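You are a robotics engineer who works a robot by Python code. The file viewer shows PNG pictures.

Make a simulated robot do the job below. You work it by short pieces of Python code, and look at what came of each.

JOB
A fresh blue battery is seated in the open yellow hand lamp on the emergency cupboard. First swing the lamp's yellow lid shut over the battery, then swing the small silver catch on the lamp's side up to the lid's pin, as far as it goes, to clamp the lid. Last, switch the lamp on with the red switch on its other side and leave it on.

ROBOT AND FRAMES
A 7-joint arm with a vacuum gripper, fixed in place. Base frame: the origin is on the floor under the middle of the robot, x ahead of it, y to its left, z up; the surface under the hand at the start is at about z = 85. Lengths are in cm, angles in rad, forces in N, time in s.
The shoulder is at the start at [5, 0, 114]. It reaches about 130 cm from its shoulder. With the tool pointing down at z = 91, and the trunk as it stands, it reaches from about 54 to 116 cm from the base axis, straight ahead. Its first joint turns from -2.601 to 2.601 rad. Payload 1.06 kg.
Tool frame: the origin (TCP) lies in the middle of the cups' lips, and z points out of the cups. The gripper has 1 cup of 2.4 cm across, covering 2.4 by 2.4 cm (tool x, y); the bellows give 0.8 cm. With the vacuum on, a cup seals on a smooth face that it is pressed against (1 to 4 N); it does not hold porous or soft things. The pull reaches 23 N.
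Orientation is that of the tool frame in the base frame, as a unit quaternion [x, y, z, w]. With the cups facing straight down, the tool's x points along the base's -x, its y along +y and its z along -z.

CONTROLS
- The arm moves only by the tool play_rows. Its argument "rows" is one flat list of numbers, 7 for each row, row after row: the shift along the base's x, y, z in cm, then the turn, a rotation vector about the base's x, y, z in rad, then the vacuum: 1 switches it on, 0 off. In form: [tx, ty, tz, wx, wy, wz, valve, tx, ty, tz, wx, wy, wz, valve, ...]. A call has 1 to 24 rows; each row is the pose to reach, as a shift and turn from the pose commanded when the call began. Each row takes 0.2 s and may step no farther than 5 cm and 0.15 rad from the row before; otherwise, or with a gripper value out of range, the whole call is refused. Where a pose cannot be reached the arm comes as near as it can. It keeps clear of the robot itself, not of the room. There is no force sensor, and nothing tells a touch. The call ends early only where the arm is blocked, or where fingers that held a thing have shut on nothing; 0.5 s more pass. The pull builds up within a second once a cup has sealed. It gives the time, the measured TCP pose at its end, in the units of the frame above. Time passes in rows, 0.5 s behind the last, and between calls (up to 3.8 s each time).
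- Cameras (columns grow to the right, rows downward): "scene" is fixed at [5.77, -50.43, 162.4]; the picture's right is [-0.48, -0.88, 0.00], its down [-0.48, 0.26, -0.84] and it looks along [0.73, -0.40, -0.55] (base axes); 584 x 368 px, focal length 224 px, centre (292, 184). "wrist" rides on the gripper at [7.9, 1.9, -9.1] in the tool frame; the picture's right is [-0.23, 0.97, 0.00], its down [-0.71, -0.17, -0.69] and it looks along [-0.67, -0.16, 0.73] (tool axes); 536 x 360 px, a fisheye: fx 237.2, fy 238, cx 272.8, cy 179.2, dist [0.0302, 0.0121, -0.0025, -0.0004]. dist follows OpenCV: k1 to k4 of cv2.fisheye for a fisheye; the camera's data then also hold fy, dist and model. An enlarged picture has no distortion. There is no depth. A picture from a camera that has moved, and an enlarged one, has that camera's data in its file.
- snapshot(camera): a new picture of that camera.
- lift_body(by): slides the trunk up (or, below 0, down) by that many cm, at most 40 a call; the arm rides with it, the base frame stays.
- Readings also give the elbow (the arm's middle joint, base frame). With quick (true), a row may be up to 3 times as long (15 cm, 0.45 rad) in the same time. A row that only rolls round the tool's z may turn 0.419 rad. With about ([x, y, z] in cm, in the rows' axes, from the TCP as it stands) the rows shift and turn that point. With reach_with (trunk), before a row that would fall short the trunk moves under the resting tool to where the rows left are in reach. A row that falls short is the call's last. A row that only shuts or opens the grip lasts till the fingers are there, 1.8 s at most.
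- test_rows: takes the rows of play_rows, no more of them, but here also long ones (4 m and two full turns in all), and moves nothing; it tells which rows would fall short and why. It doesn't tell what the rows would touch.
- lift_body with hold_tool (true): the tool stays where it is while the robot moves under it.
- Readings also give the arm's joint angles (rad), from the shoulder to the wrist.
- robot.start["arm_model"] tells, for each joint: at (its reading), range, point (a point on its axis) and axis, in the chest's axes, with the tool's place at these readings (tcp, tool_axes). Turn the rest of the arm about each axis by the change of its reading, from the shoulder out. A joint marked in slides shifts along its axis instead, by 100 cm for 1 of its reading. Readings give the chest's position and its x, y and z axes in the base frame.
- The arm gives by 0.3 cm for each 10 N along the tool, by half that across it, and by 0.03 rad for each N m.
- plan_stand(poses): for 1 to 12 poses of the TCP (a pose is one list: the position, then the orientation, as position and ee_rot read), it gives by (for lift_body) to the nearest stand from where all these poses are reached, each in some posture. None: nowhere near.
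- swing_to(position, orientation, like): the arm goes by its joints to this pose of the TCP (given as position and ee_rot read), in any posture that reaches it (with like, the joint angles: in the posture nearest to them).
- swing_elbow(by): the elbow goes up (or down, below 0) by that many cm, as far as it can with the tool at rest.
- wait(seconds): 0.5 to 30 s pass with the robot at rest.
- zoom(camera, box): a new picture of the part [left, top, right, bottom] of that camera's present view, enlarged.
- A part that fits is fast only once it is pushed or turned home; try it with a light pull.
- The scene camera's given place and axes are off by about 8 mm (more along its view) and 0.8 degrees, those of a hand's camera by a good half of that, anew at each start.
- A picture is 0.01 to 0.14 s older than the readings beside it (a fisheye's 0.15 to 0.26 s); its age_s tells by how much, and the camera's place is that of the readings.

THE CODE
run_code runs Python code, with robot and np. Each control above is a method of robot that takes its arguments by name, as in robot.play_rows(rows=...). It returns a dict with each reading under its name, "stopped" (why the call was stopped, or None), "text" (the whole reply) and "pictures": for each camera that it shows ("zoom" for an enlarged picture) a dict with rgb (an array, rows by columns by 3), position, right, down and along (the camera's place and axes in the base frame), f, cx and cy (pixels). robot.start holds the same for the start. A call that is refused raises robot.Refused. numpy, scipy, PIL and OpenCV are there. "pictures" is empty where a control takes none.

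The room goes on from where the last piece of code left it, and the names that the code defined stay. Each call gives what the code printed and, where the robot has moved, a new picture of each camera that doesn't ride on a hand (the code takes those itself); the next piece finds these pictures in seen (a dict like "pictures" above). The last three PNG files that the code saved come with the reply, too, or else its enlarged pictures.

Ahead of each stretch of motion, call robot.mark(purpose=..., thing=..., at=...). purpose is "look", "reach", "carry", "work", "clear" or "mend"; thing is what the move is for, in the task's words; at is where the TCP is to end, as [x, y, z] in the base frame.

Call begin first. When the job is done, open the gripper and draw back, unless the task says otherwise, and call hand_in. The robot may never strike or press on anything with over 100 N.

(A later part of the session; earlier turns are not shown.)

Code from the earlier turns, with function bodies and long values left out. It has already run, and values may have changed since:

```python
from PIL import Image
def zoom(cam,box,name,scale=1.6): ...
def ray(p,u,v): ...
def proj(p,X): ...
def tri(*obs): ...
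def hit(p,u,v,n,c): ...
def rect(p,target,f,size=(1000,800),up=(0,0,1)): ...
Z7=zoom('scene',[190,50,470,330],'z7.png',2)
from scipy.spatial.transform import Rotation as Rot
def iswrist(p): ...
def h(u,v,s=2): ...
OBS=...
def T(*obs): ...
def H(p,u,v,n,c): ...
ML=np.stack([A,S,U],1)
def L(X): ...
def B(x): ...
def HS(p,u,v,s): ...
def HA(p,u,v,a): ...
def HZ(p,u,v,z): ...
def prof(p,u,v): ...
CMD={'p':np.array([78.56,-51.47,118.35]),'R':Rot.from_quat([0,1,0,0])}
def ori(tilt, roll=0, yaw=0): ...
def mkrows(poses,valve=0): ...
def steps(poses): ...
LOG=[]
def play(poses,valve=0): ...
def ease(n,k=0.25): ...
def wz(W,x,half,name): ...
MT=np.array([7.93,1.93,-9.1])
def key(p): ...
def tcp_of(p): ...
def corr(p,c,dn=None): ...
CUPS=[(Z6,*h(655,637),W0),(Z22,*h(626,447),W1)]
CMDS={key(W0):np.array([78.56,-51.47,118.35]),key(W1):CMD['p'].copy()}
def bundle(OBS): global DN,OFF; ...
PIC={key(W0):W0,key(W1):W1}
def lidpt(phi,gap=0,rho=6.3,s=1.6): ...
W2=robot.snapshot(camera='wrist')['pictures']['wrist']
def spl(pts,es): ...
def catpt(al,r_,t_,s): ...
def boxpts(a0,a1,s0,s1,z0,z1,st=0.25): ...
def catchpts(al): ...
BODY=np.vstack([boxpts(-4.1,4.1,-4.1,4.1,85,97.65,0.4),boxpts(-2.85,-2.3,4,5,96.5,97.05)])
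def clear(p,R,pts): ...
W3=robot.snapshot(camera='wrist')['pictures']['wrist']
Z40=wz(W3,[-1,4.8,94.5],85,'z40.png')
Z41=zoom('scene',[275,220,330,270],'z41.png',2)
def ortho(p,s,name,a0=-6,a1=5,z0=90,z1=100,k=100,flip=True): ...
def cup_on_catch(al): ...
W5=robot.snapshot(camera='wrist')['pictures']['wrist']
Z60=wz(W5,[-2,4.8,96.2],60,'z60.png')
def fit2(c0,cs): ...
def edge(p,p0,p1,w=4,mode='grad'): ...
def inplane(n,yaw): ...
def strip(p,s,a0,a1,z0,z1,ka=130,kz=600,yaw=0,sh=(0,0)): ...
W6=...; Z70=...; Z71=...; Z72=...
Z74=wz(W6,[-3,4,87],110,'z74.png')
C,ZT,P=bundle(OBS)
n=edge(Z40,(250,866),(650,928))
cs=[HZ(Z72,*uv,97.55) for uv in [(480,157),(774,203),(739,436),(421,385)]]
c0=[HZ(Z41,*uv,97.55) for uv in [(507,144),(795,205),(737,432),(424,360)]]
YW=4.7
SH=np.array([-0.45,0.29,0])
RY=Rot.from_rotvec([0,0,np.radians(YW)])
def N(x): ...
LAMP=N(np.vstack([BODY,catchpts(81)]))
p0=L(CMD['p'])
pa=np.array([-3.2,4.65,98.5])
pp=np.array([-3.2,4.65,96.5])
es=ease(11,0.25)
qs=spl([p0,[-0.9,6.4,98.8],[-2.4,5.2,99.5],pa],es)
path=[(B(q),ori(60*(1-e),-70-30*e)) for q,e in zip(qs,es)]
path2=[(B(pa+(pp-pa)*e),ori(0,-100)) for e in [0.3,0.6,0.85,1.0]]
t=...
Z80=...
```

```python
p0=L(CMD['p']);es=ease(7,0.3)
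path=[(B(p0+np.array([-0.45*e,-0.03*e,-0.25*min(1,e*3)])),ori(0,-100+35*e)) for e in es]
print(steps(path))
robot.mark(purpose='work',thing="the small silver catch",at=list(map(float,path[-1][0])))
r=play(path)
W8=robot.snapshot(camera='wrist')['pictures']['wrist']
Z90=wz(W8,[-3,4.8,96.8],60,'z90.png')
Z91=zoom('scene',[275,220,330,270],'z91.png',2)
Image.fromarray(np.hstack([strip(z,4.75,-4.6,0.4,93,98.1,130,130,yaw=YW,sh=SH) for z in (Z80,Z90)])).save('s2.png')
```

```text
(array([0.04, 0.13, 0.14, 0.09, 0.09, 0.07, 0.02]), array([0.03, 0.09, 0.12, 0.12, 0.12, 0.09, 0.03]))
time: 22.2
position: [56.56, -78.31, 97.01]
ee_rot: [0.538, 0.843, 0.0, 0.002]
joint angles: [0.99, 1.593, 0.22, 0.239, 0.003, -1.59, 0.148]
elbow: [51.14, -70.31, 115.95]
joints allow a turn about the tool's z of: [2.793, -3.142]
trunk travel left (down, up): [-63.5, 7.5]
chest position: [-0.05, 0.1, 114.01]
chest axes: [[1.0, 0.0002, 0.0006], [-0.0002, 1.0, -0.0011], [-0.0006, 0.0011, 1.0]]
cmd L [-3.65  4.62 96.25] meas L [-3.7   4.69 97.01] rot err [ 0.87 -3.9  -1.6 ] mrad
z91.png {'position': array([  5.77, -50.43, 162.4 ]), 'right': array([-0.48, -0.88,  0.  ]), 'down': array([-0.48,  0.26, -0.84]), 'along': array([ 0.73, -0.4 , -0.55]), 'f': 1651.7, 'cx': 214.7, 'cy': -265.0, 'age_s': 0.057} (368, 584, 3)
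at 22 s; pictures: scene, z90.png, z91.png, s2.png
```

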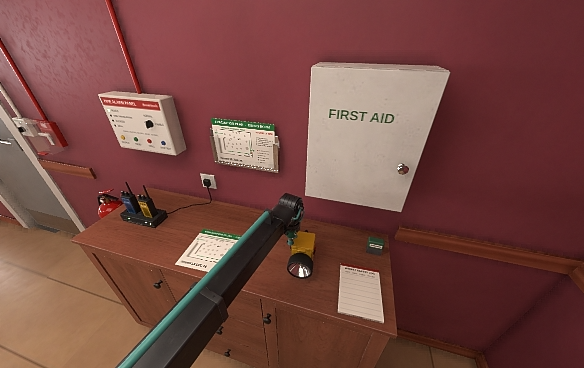

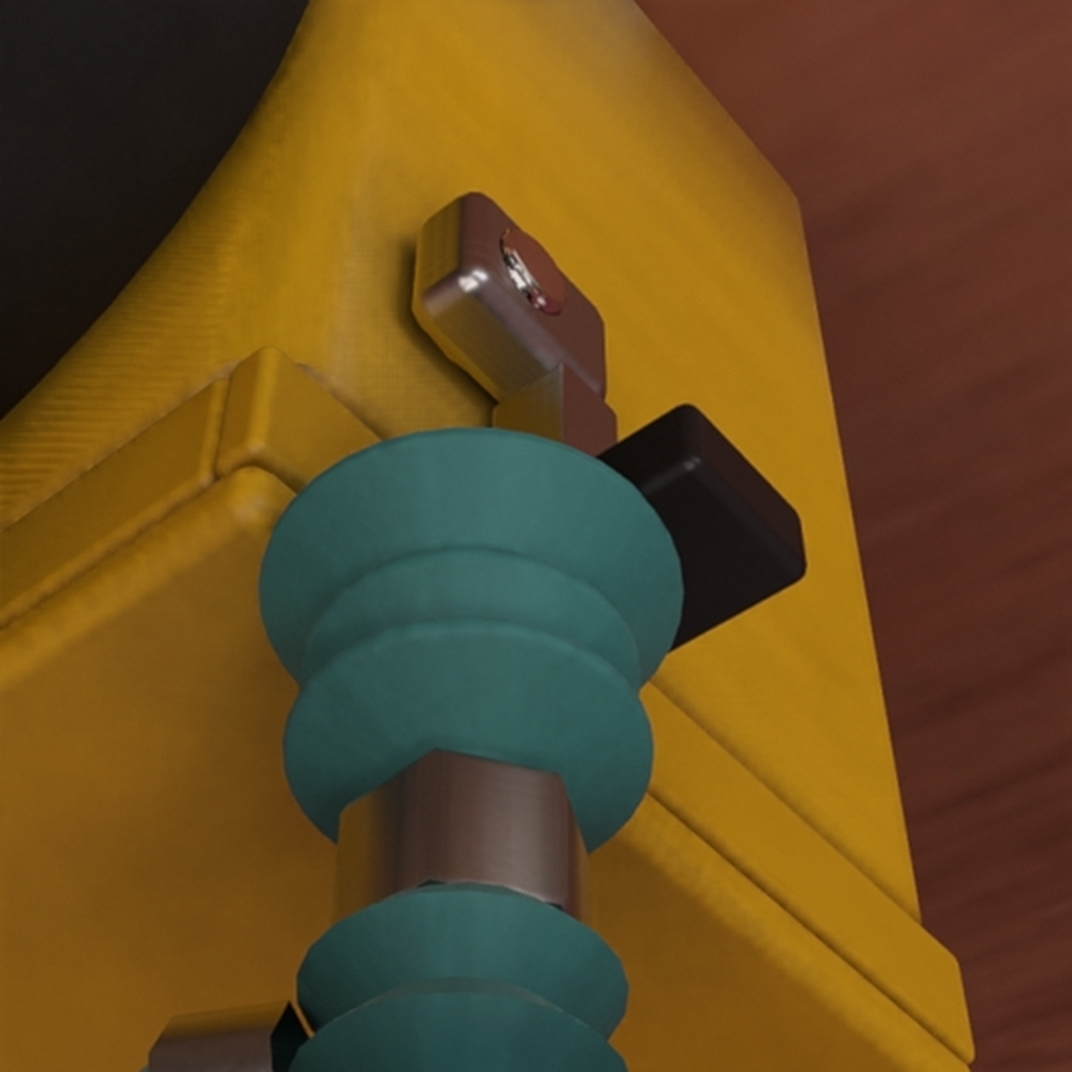

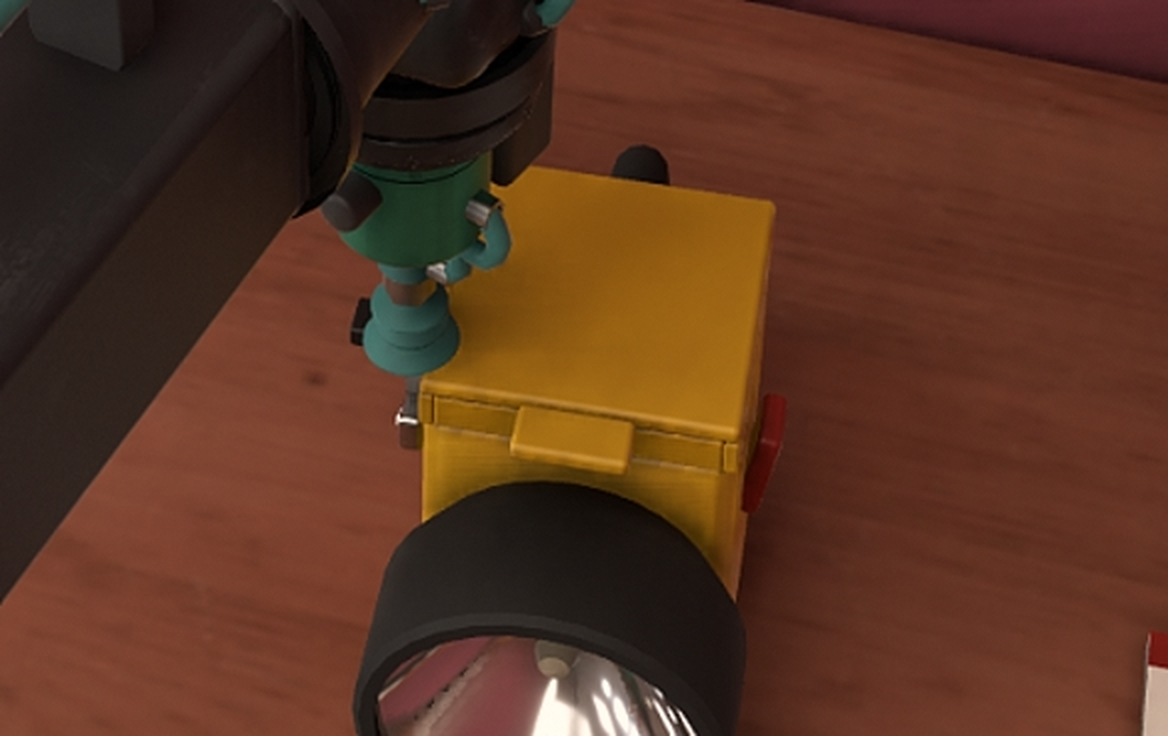

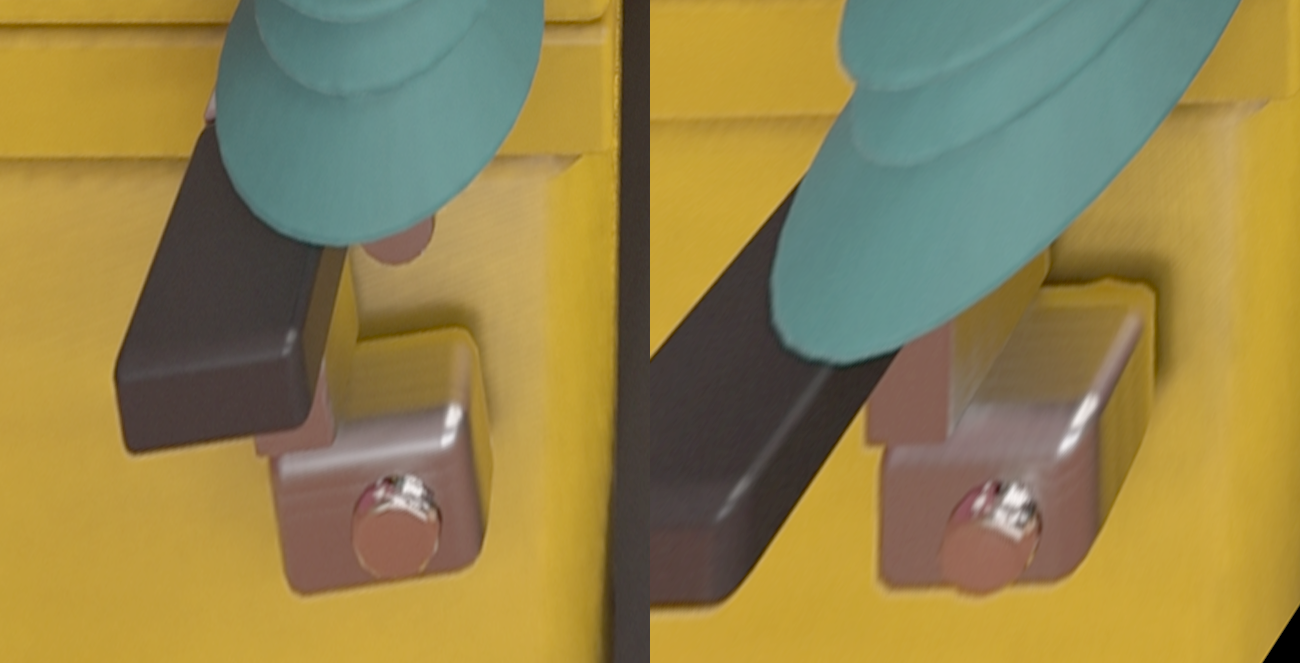

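```python
for yw in [4.0,4.4,4.7,5.0,5.4]:
    print(yw,'lid',[inplane(n,yw) for n in [edge(Z90,(660,800),(960,1056),mode='dark'),edge(Z90,(665,692),(910,915),mode='dark')]],
     'r',[inplane(n,yw) for n in [edge(Z90,(605,330),(606,385),w=2),edge(Z90,(413,258),(412,295),w=2)]],
     't',[inplane(n,yw) for n in [edge(Z90,(702,415),(792,505),w=2)]],'body',inplane(edge(Z90,(803,230),(918,900)),yw))
X,e=T((Z90,694,461),(Z91,351,326));print(RY.inv().apply(L(X)-SH),e)
X,e=T((Z90,806,574),(Z91,360,299));print(RY.inv().apply(L(X)-SH),e)
for n in ['n_piv','n_pin','n_thTB','n_thBB']:print(n,RY.inv().apply(L(P[n])-SH))
Z92=wz(W8,[-2.8,4.9,95.3],32,'z92.png')
Z93=zoom('scene',[300,238,326,262],'z93.png',2)
def HN(p,u,v,s):
    n=ML@RY.apply([0,1,0]);return RY.inv().apply(L(H(p,u,v,n,B(N([0,s,0]))@n))-SH)
print(HN(Z90,694,461,6.1),HN(Z90,806,574,6.1),HN(Z90,538,268,4.82))
```

```text
4.0 lid [177.31, 176.99] r [90.86, 90.63] t [175.82] body 91.11
4.4 lid [177.93, 177.68] r [90.85, 90.63] t [176.79] body 91.1
4.7 lid [178.39, 178.2] r [90.85, 90.62] t [177.52] body 91.08
5.0 lid [178.85, 178.72] r [90.84, 90.62] t [178.26] body 91.07
5.4 lid [179.46, 179.41] r [90.83, 90.61] t [179.23] body 91.06
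[-2.62  6.18 97.61] [0.02 0.02]
[-1.49  6.18 97.5 ] [0.04 0.04]
n_piv [-2.46  4.88 94.32]
n_pin [-2.5   4.92 96.7 ]
n_thTB [-2.14  6.13 97.56]
n_thBB [-1.04  6.16 97.4 ]
z93.png {'position': array([  5.77, -50.43, 162.4 ]), 'right': array([-0.48, -0.88,  0.  ]), 'down': array([-0.48,  0.26, -0.84]), 'along': array([ 0.73, -0.4 , -0.55]), 'f': 3441.0, 'cx': -30.0, 'cy': -828.0, 'age_s': 0.057} (368, 584, 3)
[-2.5   6.1  97.41] [-1.31  6.1  97.35] [-2.25  4.82 94.03]
at 22 s; pictures: z92.png, z93.png
```

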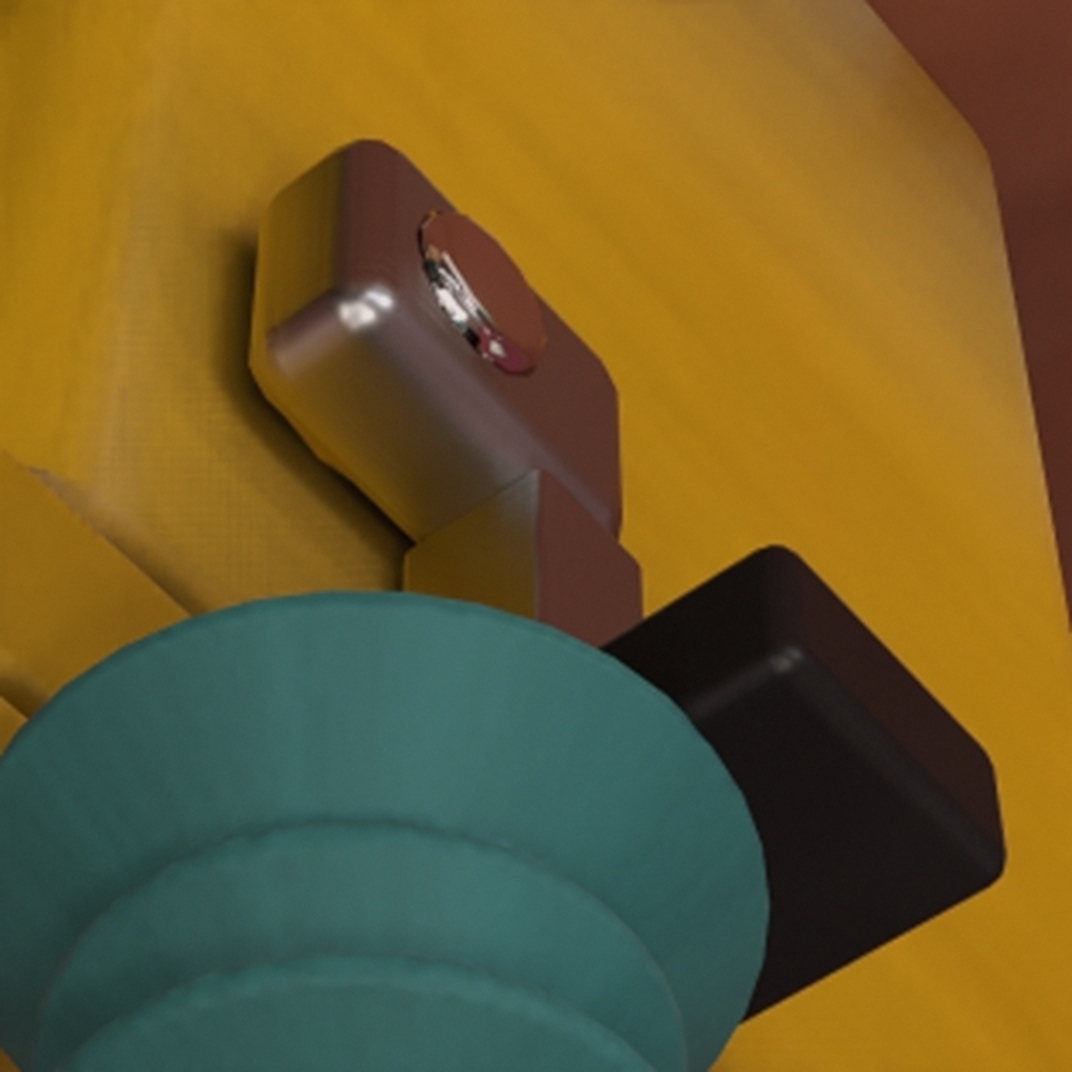

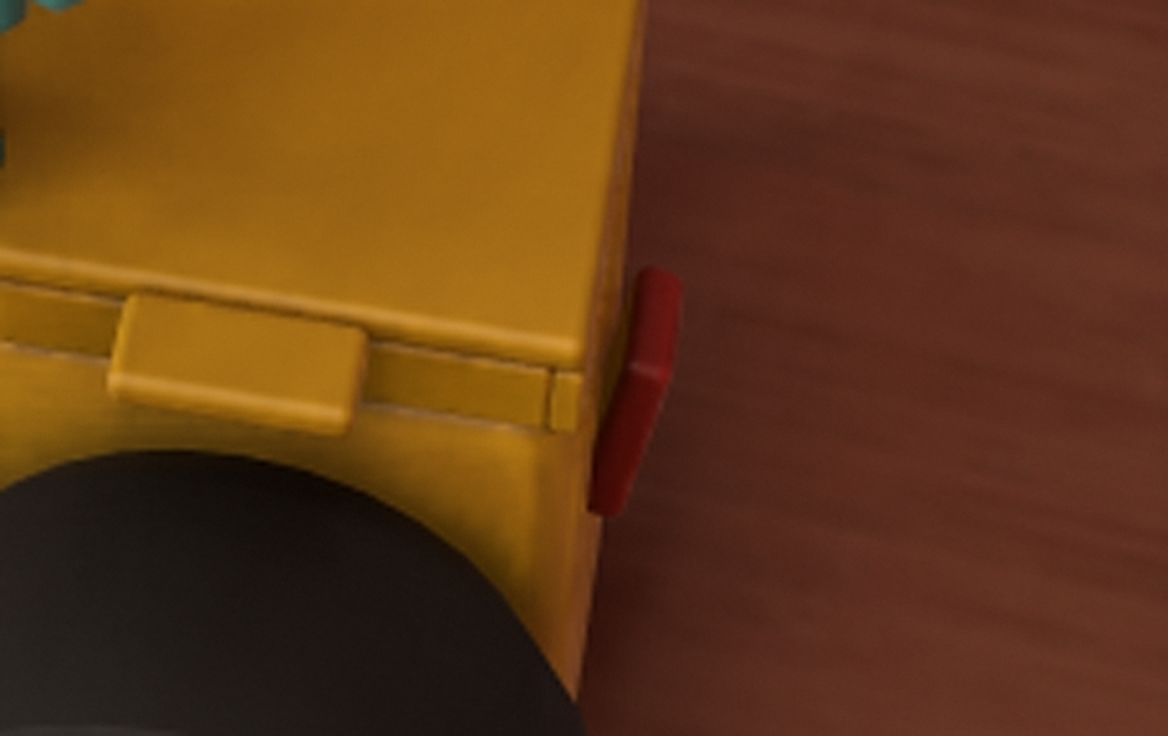

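```python
p0=L(CMD['p']);p1=p0+[0,0,3.4];Rk=CMD['R']
robot.mark(purpose='clear',thing="the small silver catch",at=list(map(float,B(p1))))
r=play([(B(p0+(p1-p0)*e),Rk) for e in [0.2,0.6,1.0]])
W9=robot.snapshot(camera='wrist')['pictures']['wrist']
Z100=wz(W9,[-3,4.8,96.5],45,'z100.png')
Image.fromarray(strip(Z100,4.75,-4.6,0.4,93,98.5,180,180,yaw=YW,sh=SH)).save('s2.png')
for tilt,roll,yaw in [(-60,0,4.7),(-60,-15,4.7),(-60,-30,4.7),(-60,-15,0),(-60,-25,0),(-57,-25,0),(-60,-30,-5)]:
    ks=[(B([-2,0,101]),ori(tilt/2,(roll-65)/2,yaw/2)),(B([0,-8.5,95.5]),ori(tilt,roll,yaw)),(B([0,-4.3,92]),ori(tilt,roll,yaw))]
    print(tilt,roll,yaw,robot.test_rows(rows=mkrows(ks))['text'][:150])
```

```text
time: 23.1
position: [56.52, -78.41, 99.78]
ee_rot: [0.537, 0.843, 0.003, 0.001]
joint angles: [0.99, 1.623, 0.22, 0.239, 0.003, -1.623, 0.145]
elbow: [50.87, -69.84, 118.37]
joints allow a turn about the tool's z of: [2.793, -3.142]
trunk travel left (down, up): [-63.5, 7.5]
chest position: [0.05, -0.15, 113.93]
chest axes: [[1.0, -0.0004, 0.0001], [0.0004, 1.0, 0.0001], [-0.0001, -0.0001, 1.0]]
cmd L [-3.65  4.62 99.65] meas L [-3.65  4.59 99.78] rot err [ 6.29 -0.64  0.08] mrad
-60 0 4.7 every row is in reach
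-60 -15 4.7 every row is in reach
-60 -30 4.7 every row is in reach
-60 -15 0 every row is in reach
-60 -25 0 every row is in reach
-57 -25 0 every row is in reach
-60 -30 -5 every row is in reach
at 23 s; pictures: scene, z100.png, s2.png
```

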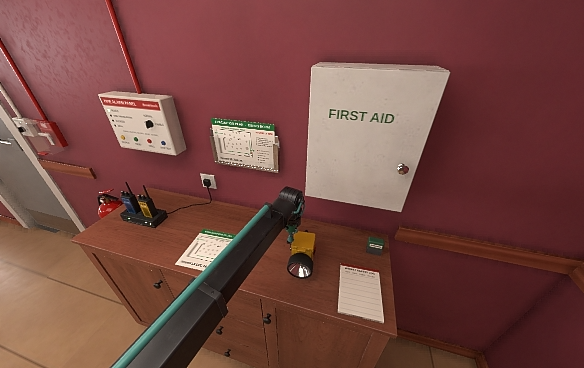

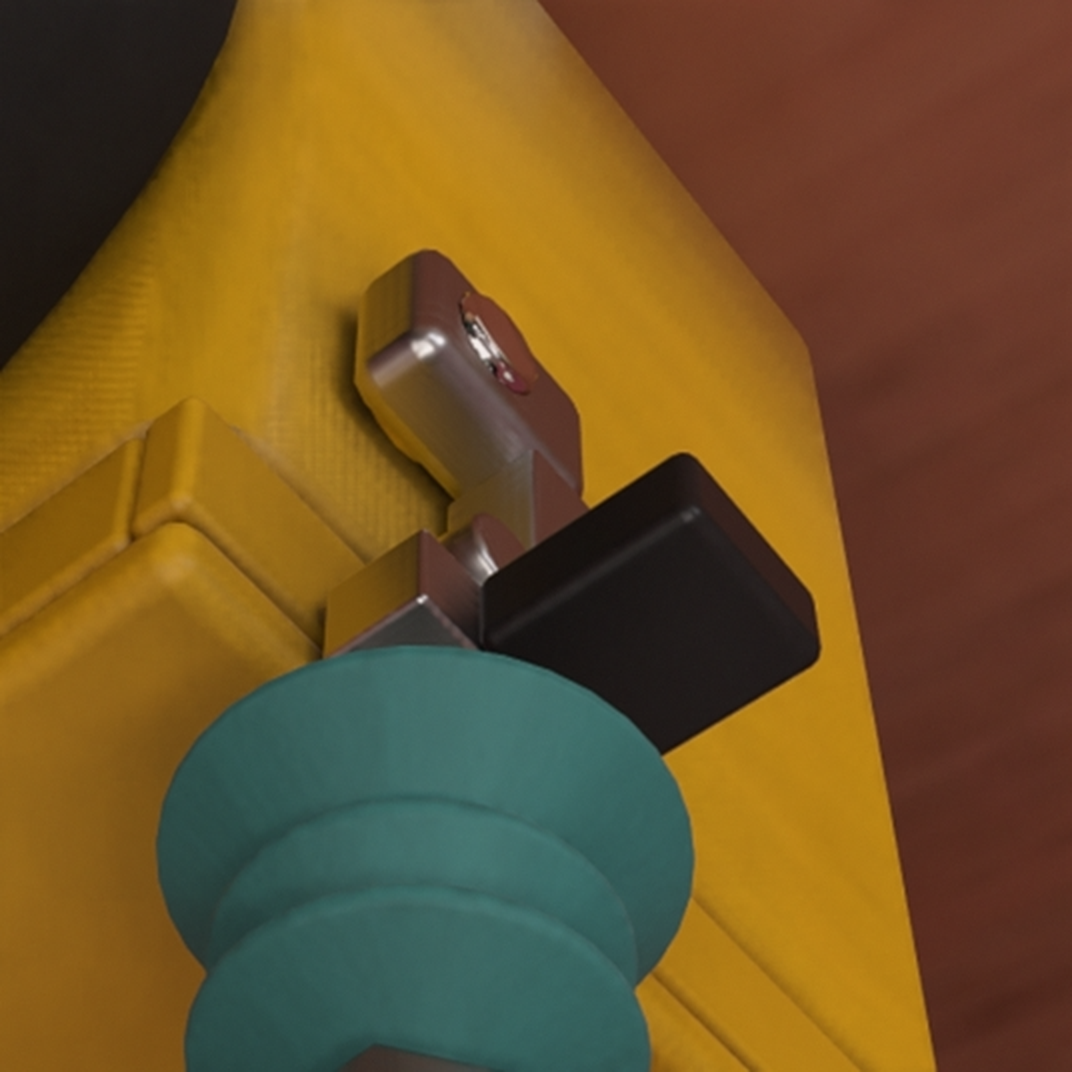

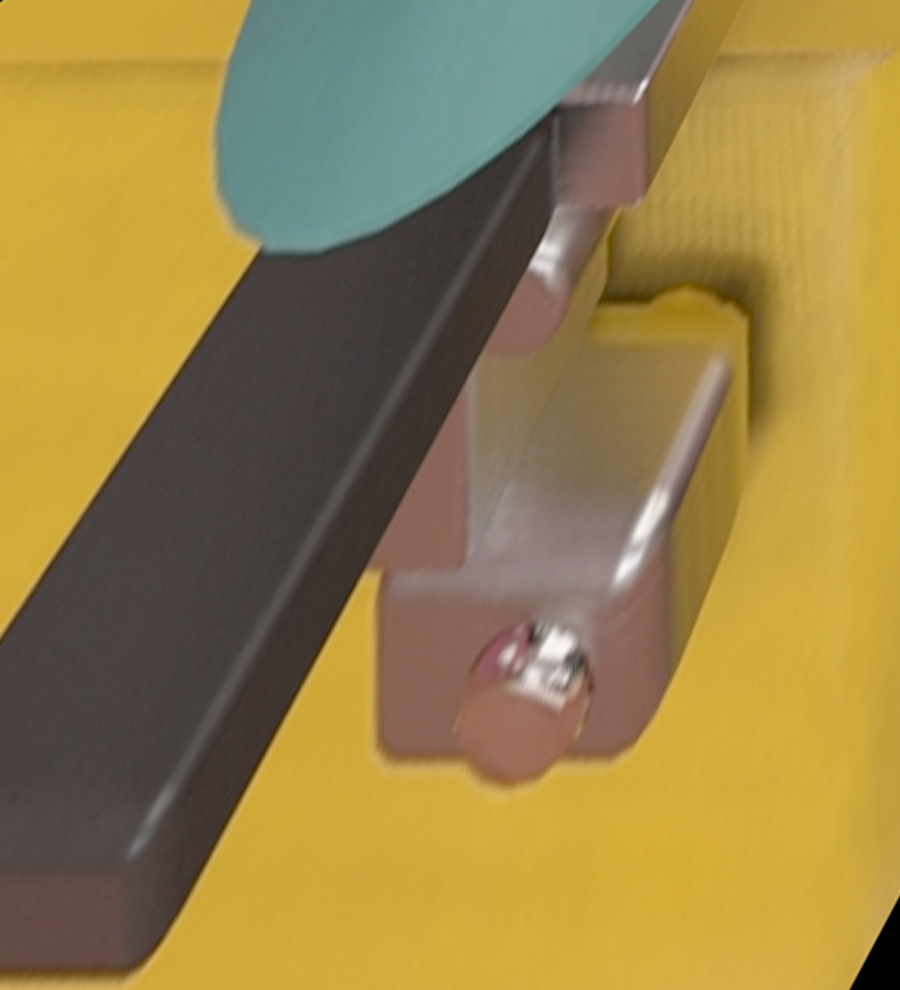

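```python
from scipy.spatial.transform import Slerp
head=np.array([[a,5.1*np.cos(t),90.7+5.1*np.sin(t)] for a in np.arange(-9.2,-4,0.5) for t in np.arange(0,6.28,0.1)])
LAMP=N(np.vstack([BODY,catchpts(90),head,boxpts(-1.2,1.2,-5.1,-4,90,95),boxpts(-5.8,-4,-1.5,1.5,97.2,97.65)]))
RS=ori(-60,-20,4.7)
p0=L(CMD['p']);ps=N([0,-7.6,93.6])
es=ease(13,0.25)
qs=spl([p0,N([-1.6,-0.5,100.4]),N([-0.7,-5.2,99.6]),N([-0.2,-7.4,96.8]),ps],es)
sl=Slerp([0,1],Rot.concatenate([CMD['R'],RS]))
path=[(B(q),sl(min(e,1))) for q,e in zip(qs,es)]
cl=[clear(L(p),R,LAMP) for p,R in path];cc=[round(float(np.min(np.linalg.norm(LAMP-L(p+R.apply(MT)),axis=1))),1) for p,R in path]
print(steps(path),cl,cc)
t=robot.test_rows(rows=mkrows(path))['text'];print(t)
if t.startswith('every') and min(cl)>1 and min(cc)>5:
    robot.mark(purpose='reach',thing="the red switch",at=list(map(float,B(ps))))
    r=play(path)
    W10=robot.snapshot(camera='wrist')['pictures']['wrist']
    Image.fromarray(W10['rgb']).resize((1072,720),Image.LANCZOS).save('w10.png')
    Z110=wz(W10,N([0,-4.5,92.8]),50,'z110.png')
    Z111=zoom('scene',[285,220,340,275],'z111.png',2)
```

```text
(array([0.26, 0.79, 1.33, 1.72, 1.77, 1.79, 1.74, 1.74, 1.78, 1.72, 1.34,
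       0.82, 0.27]), array([0.02, 0.06, 0.1 , 0.14, 0.14, 0.14, 0.14, 0.14, 0.14, 0.14, 0.1 ,
       0.06, 0.02])) [2.03, 2.11, 2.23, 2.34, 2.35, 2.17, 2.05, 2.13, 2.26, 2.52, 2.0, 1.9, 1.91] [13.3, 13.1, 12.8, 12.4, 12.3, 12.1, 12.0, 11.8, 11.8, 12.1, 12.4, 12.3, 12.3]
every row is in reach
time: 26.1
position: [50.63, -89.62, 93.65]
ee_rot: [0.114, 0.859, 0.419, 0.272]
joint angles: [1.241, 1.473, 0.293, 0.312, 0.942, -1.97, -0.819]
elbow: [36.47, -92.88, 104.24]
joints allow a turn about the tool's z of: [0.175, -2.094]
trunk travel left (down, up): [-63.5, 7.5]
chest position: [0.05, -0.15, 113.94]
chest axes: [[1.0, 0.0, 0.0001], [0.0, 1.0, 0.0], [-0.0001, 0.0, 1.0]]
cmd L [ 0.17 -7.28 93.6 ] meas L [ 0.13 -7.5  93.65] rot err [-0.89 -5.08  0.27] mrad
z111.png {'position': array([  5.77, -50.43, 162.4 ]), 'right': array([-0.48, -0.88,  0.  ]), 'down': array([-0.48,  0.26, -0.84]), 'along': array([ 0.73, -0.4 , -0.55]), 'f': 1501.5, 'cx': 154.8, 'cy': -240.9, 'age_s': 0.081} (368, 584, 3)
at 26 s; pictures: scene, w10.png, z110.png, z111.png
```

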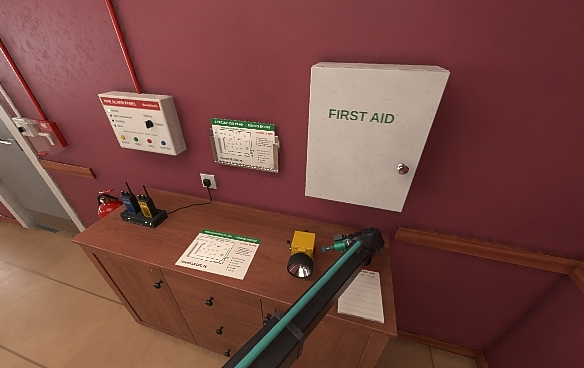

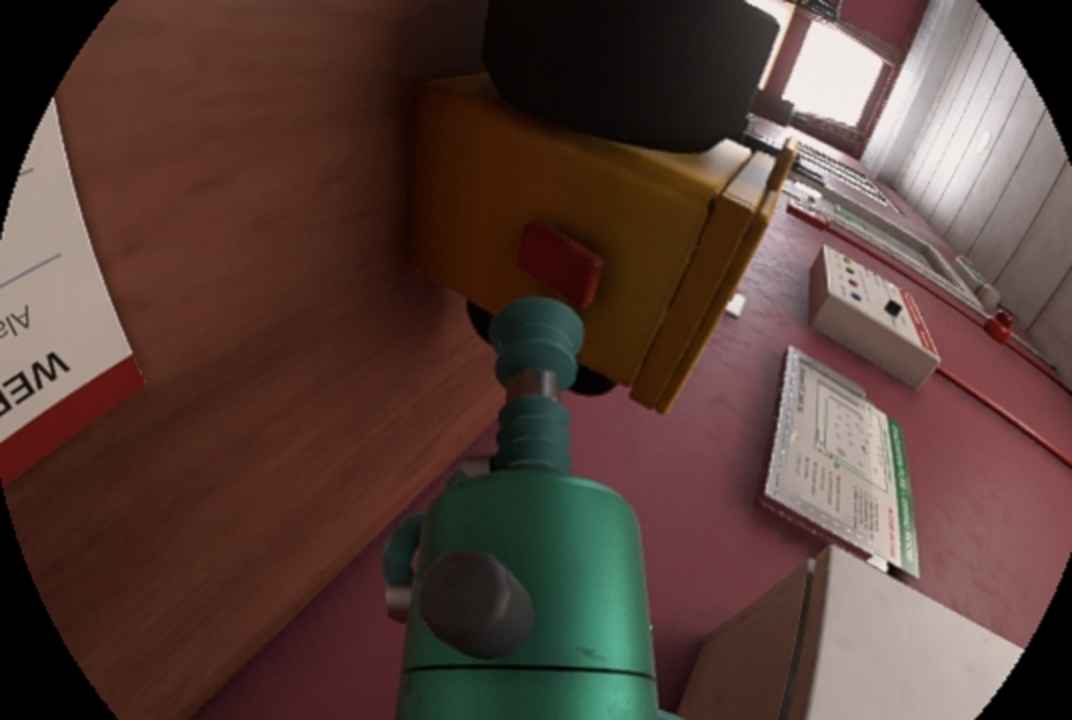

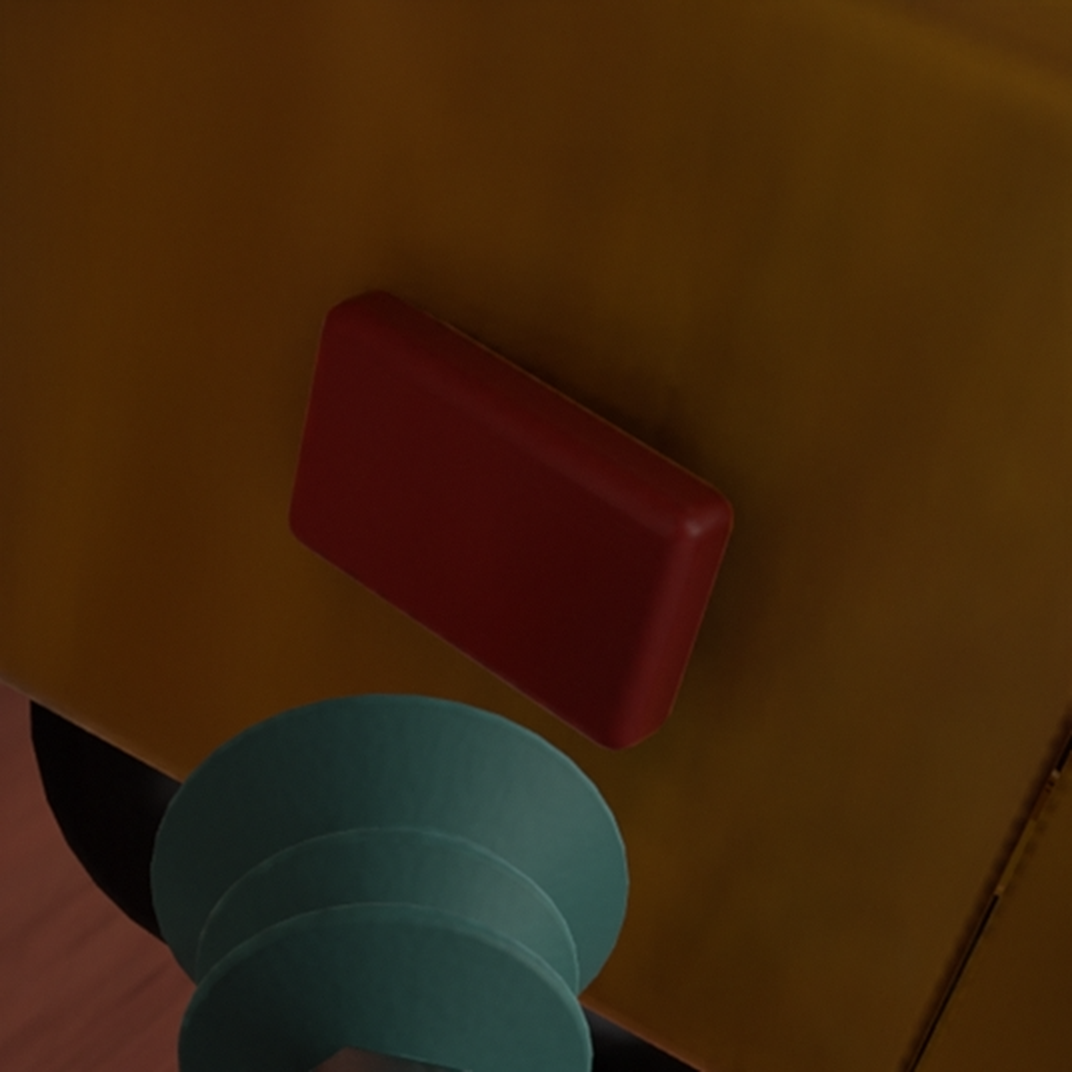

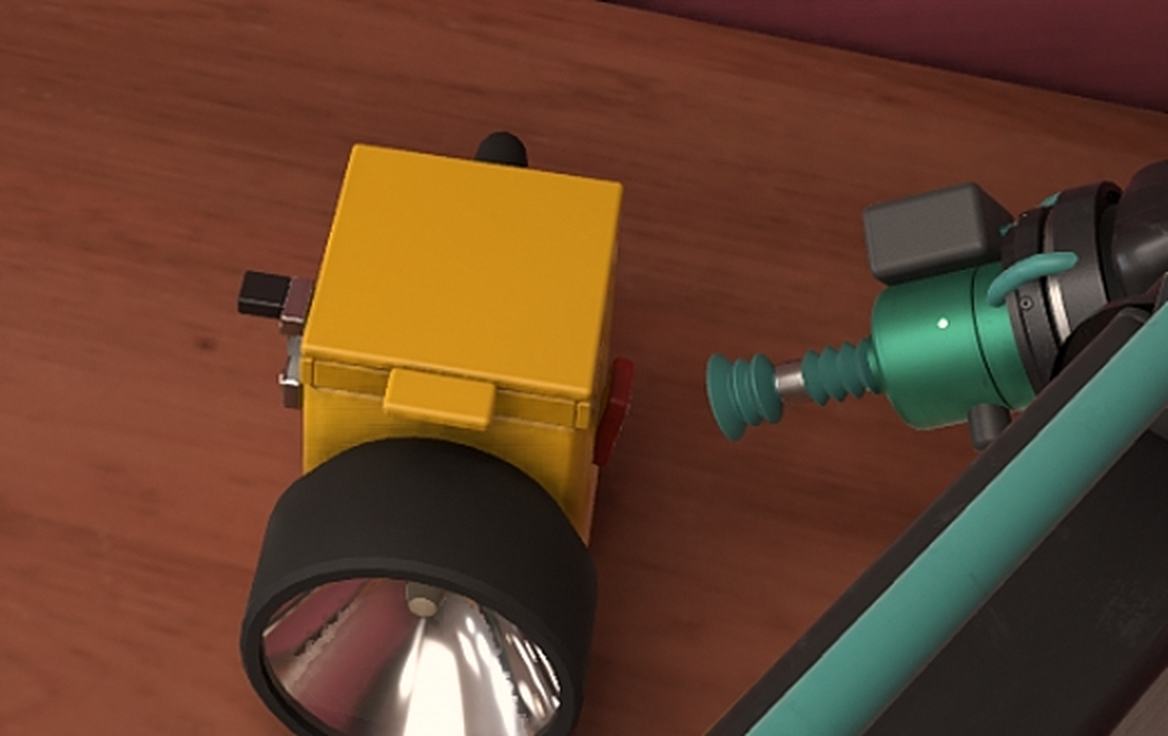

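```python
def NL(X): return RY.inv().apply(L(X)-SH)
for n,a_,b_ in [('top front outer',(668,381),(686,536)),('top back outer',(683,278),(620,752)),('bottom front outer',(618,518),(328,308)),('top front inner',(629,365),(735,505)),('bottom front inner',(587,511),(378,288)),('top back inner',(642,266),(667,722))]:
    X,e=T((Z93,*a_),(Z110,*b_));print(n,NL(X),e)
X,e=T((Z111,623,183),(W10,665,415));print('lid BR',NL(X),e)
print('tcp cam',NL(tcp_of(W10)[0]),'cmd',NL(CMD['p']),'read',NL(r['position']))
u,v=proj(corr(Z110,C),tcp_of(W10)[0]);X,e=T((Z111,726,397),(Z110,2*u+.5,2*v+.5));print('cup',NL(X),e,2*u,2*v)
Image.fromarray(np.clip(255*(Z110['rgb']/255.)**0.5,0,255).astype(np.uint8)).resize((1072,1072),Image.LANCZOS).save('b.png')
Z112=zoom('scene',[260,215,350,305],'z112.png',2)
```

```text
top front outer [-0.97 -4.97 93.82] [0.03 0.03]
top back outer [ 0.62 -4.96 93.87] [0.02 0.02]
bottom front outer [-0.99 -4.49 91.1 ] [0.01 0.01]
top front inner [-0.95 -4.45 93.91] [0.01 0.01]
bottom front inner [-1.04 -4.09 91.21] [0.01 0.01]
top back inner [ 0.65 -4.42 93.94] [0.02 0.02]
lid BR [ 3.82 -3.96 97.71] [0.11 0.11]
tcp cam [ 0.11 -7.57 93.68] cmd [-0.  -7.6 93.6] read [-0.06 -7.81 93.65]
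cup [ 0.   -7.71 93.74] [0.02 0.02] 390.7199742644373 884.6954786499579
z112.png {'position': array([  5.77, -50.43, 162.4 ]), 'right': array([-0.48, -0.88,  0.  ]), 'down': array([-0.48,  0.26, -0.84]), 'along': array([ 0.73, -0.4 , -0.55]), 'f': 917.6, 'cx': 238.8, 'cy': -126.8, 'age_s': 0.081} (368, 584, 3)
at 26 s; pictures: b.png, z112.png
```

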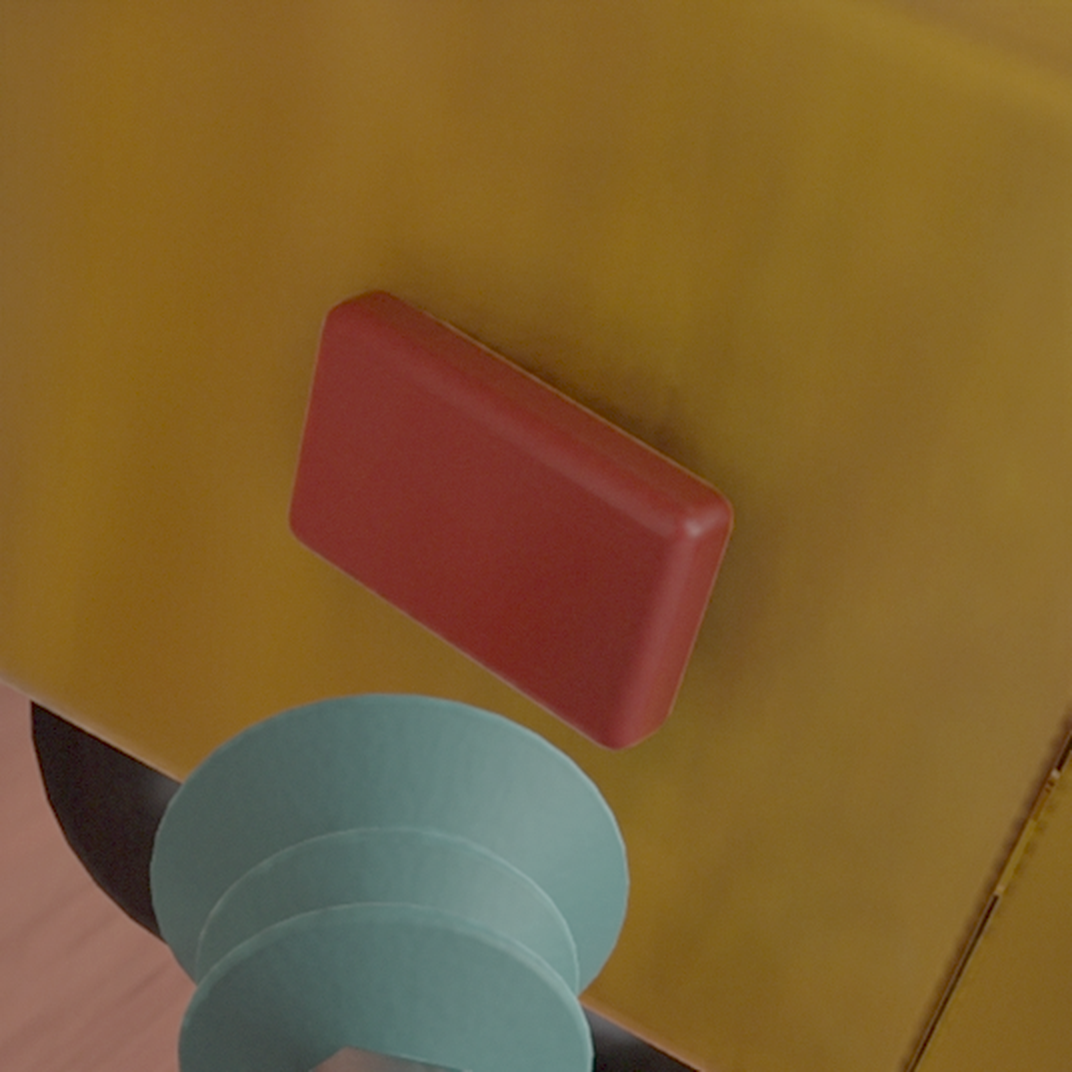

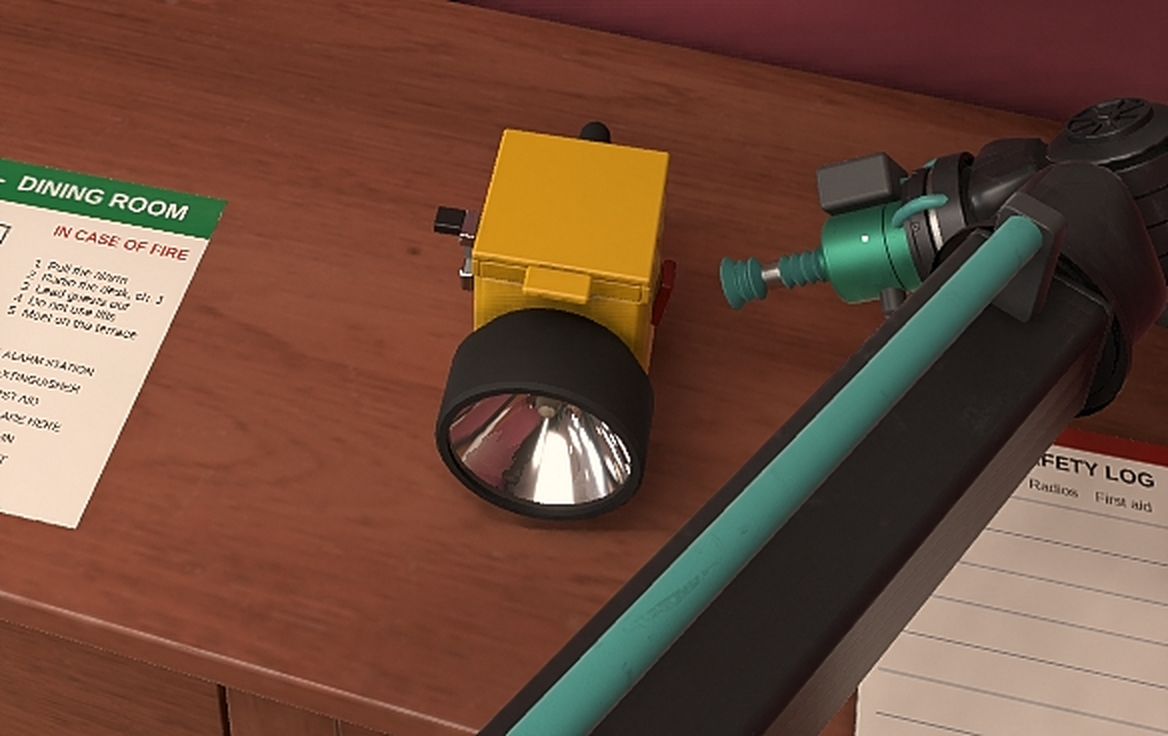

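```python
p0=NL(CMD['p'])
qs=[[-0.03,-7.25,93.42],[-0.1,-6.45,93.02],[-0.17,-5.7,92.72],[-0.17,-5.2,92.63],[-0.17,-4.85,92.55],[-0.17,-4.7,92.5]]
path=[(B(N(q)),RS) for q in qs]
t=robot.test_rows(rows=mkrows(path))['text'];print(t)
if t.startswith('every'):
    robot.mark(purpose='work',thing="the red switch",at=list(map(float,path[-1][0])))
    r=play(path)
    W11=robot.snapshot(camera='wrist')['pictures']['wrist']
    Z120=wz(W11,N([0,-4.5,92.8]),50,'z120.png')
    Image.fromarray(np.clip(255*(Z120['rgb']/255.)**0.6,0,255).astype(np.uint8)).resize((1072,1072),Image.LANCZOS).save('z120.png')
    Z121=zoom('scene',[285,220,340,275],'z121.png',2)
```

```text
every row is in reach
time: 27.6
position: [52.61, -87.46, 92.28]
ee_rot: [0.115, 0.858, 0.42, 0.271]
joint angles: [1.22, 1.459, 0.286, 0.305, 0.946, -1.944, -0.815]
elbow: [38.26, -90.95, 103.34]
joints allow a turn about the tool's z of: [0.175, -2.094]
trunk travel left (down, up): [-63.5, 7.5]
chest position: [0.04, -0.17, 113.94]
chest axes: [[1.0, -0.0003, 0.0001], [0.0003, 1.0, 0.0003], [-0.0001, -0.0003, 1.0]]
cmd L [-0.23 -4.41 92.5 ] meas L [-0.   -4.57 92.28] rot err [ 0.2  -1.46 -0.29] mrad
z121.png {'position': array([  5.77, -50.43, 162.4 ]), 'right': array([-0.48, -0.88,  0.  ]), 'down': array([-0.48,  0.26, -0.84]), 'along': array([ 0.73, -0.4 , -0.55]), 'f': 1501.5, 'cx': 154.8, 'cy': -240.9, 'age_s': 0.051} (368, 584, 3)
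at 28 s; pictures: scene, z120.png, z121.png
```

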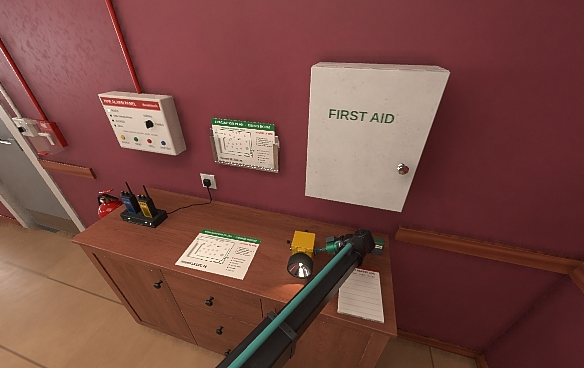

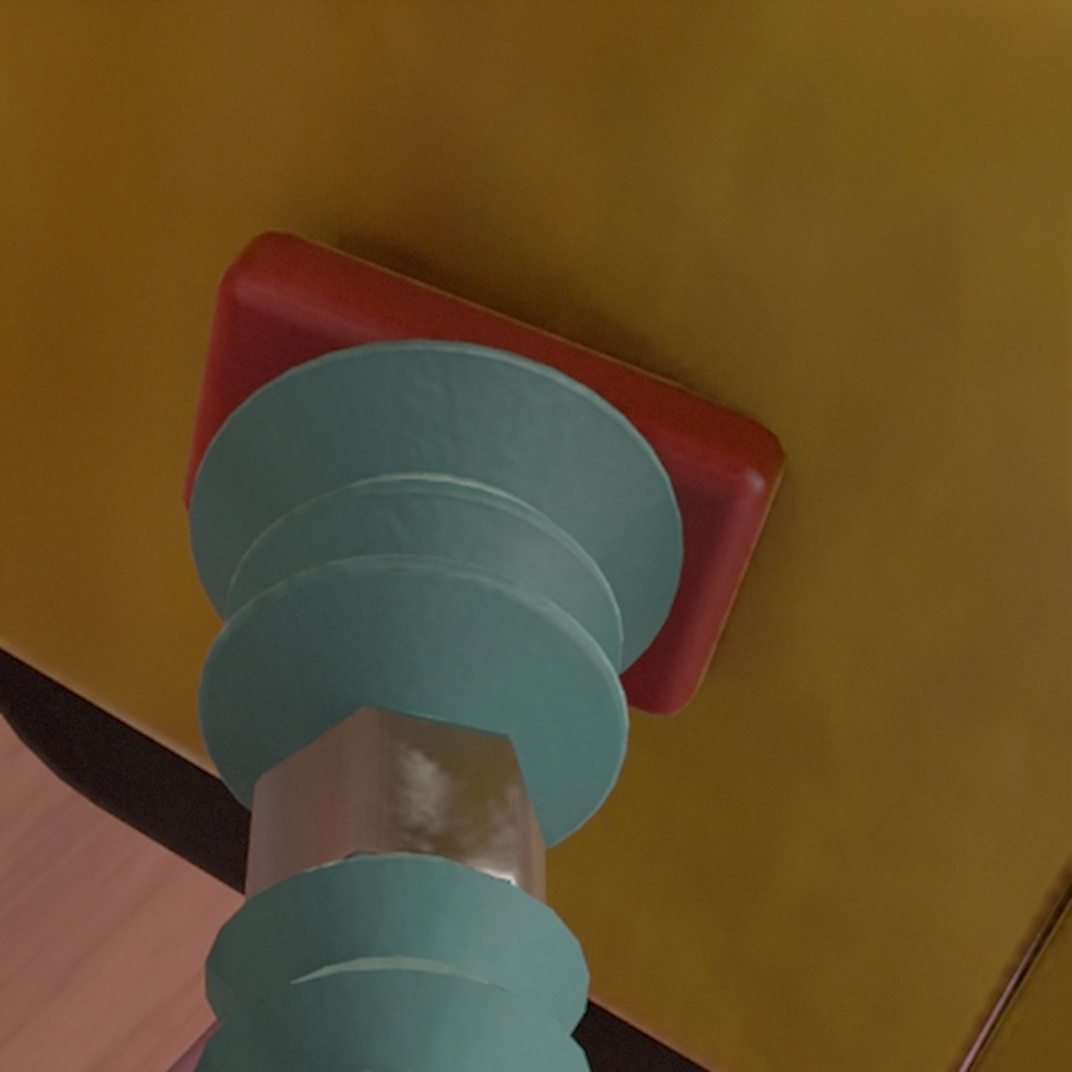

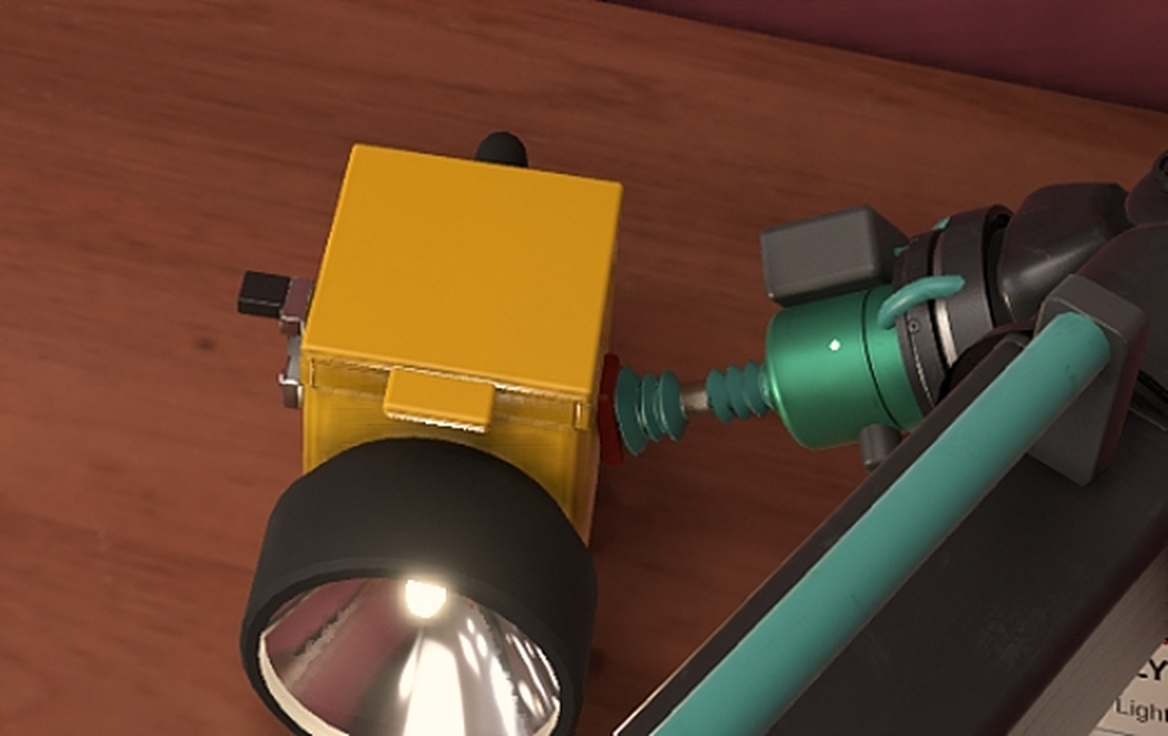

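```python
p0=NL(CMD['p']);es=ease(8,0.3)
qs=spl([p0,[-0.4,-7.2,94.1],[-1.6,-10,98.5],[-3.5,-11.5,105]],es)
path=[(B(N(q)),RS) for q in qs]
t=robot.test_rows(rows=mkrows(path))['text'];print(t,steps(path))
if t.startswith('every'):
    robot.mark(purpose='clear',thing="the red switch",at=list(map(float,path[-1][0])))
    r=play(path)
    W12=robot.snapshot(camera='wrist')['pictures']['wrist']
    Z130=wz(W12,N([0,-3,94]),70,'z130.png')
    Z131=zoom('scene',[278,222,330,284],'z131.png',2)
    Z132=zoom('scene',[280,232,300,252],'z132.png',2)
```

```text
would fall short: row 6, 7, 8 (row 6: joint 4, 6 at its end (1 is at the shoulder); short by 2.9 cm and 0.035 rad; no clear posture reaches the last pose from here; it does with the tool turned by [-0.436, 0.227, -0.192] rad about the base axes; with reach_with the robot looks for a place from which the rows are in reach) (array([0.58, 1.71, 2.6 , 2.77, 2.76, 2.63, 1.7 , 0.57]), array([0., 0., 0., 0., 0., 0., 0., 0.]))
at 28 s; pictures: scene
```

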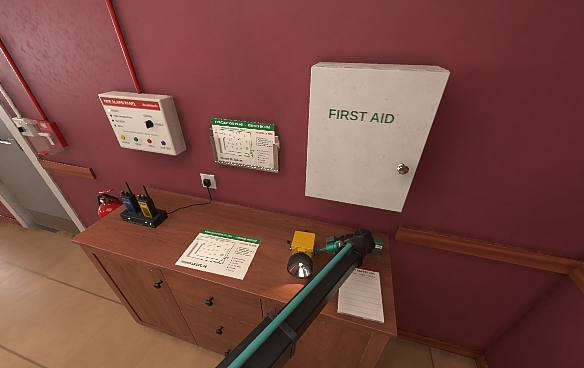

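```python
path=[(B(N(q)),ori(-60+32*e,-20,4.7)) for q,e in zip(qs,es)]
cl=[clear(L(p),R,LAMP) for p,R in path];cc=[round(float(np.min(np.linalg.norm(LAMP-L(p+R.apply(MT)),axis=1))),1) for p,R in path]
t=robot.test_rows(rows=mkrows(path))['text'];print(t,steps(path),cl,cc)
if t.startswith('every'):
    robot.mark(purpose='clear',thing="the red switch",at=list(map(float,path[-1][0])))
    r=play(path)
    W12=robot.snapshot(camera='wrist')['pictures']['wrist']
    Z130=wz(W12,N([0,-3,94]),70,'z130.png')
    Z131=zoom('scene',[278,222,330,284],'z131.png',2)
    Z132=zoom('scene',[280,232,300,252],'z132.png',2)
```

```text
every row is in reach (array([0.58, 1.71, 2.6 , 2.77, 2.76, 2.63, 1.7 , 0.57]), array([0.02, 0.06, 0.1 , 0.1 , 0.1 , 0.1 , 0.06, 0.02])) [-0.31, 0.87, 2.95, 4.9, 6.55, 8.4, 9.7, 10.14] [9.7, 11.4, 13.4, 15.2, 17.2, 19.2, 20.5, 21.0]
time: 29.6
position: [45.62, -90.28, 104.95]
ee_rot: [0.13, 0.962, 0.201, 0.131]
joint angles: [1.227, 1.649, 0.267, 0.286, 0.44, -1.874, -0.873]
elbow: [36.37, -87.93, 121.28]
joints allow a turn about the tool's z of: [0.524, -2.094]
trunk travel left (down, up): [-63.5, 7.5]
chest position: [0.05, -0.14, 113.94]
chest axes: [[1.0, -0.0001, 0.0001], [0.0001, 1.0, 0.0], [-0.0001, 0.0, 1.0]]
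cmd L [ -3.   -11.46 105.  ] meas L [ -2.94 -11.51 104.95] rot err [-3.9  -2.75 -2.21] mrad
z131.png {'position': array([  5.77, -50.43, 162.4 ]), 'right': array([-0.48, -0.88,  0.  ]), 'down': array([-0.48,  0.26, -0.84]), 'along': array([ 0.73, -0.4 , -0.55]), 'f': 1332.0, 'cx': 220.8, 'cy': -225.5, 'age_s': 0.072} (368, 584, 3)
z132.png {'position': array([  5.77, -50.43, 162.4 ]), 'right': array([-0.48, -0.88,  0.  ]), 'down': array([-0.48,  0.26, -0.84]), 'along': array([ 0.73, -0.4 , -0.55]), 'f': 3590.6, 'cx': 324.0, 'cy': -744.0, 'age_s': 0.072} (368, 584, 3)
at 30 s; pictures: scene, z130.png, z131.png, z132.png
```

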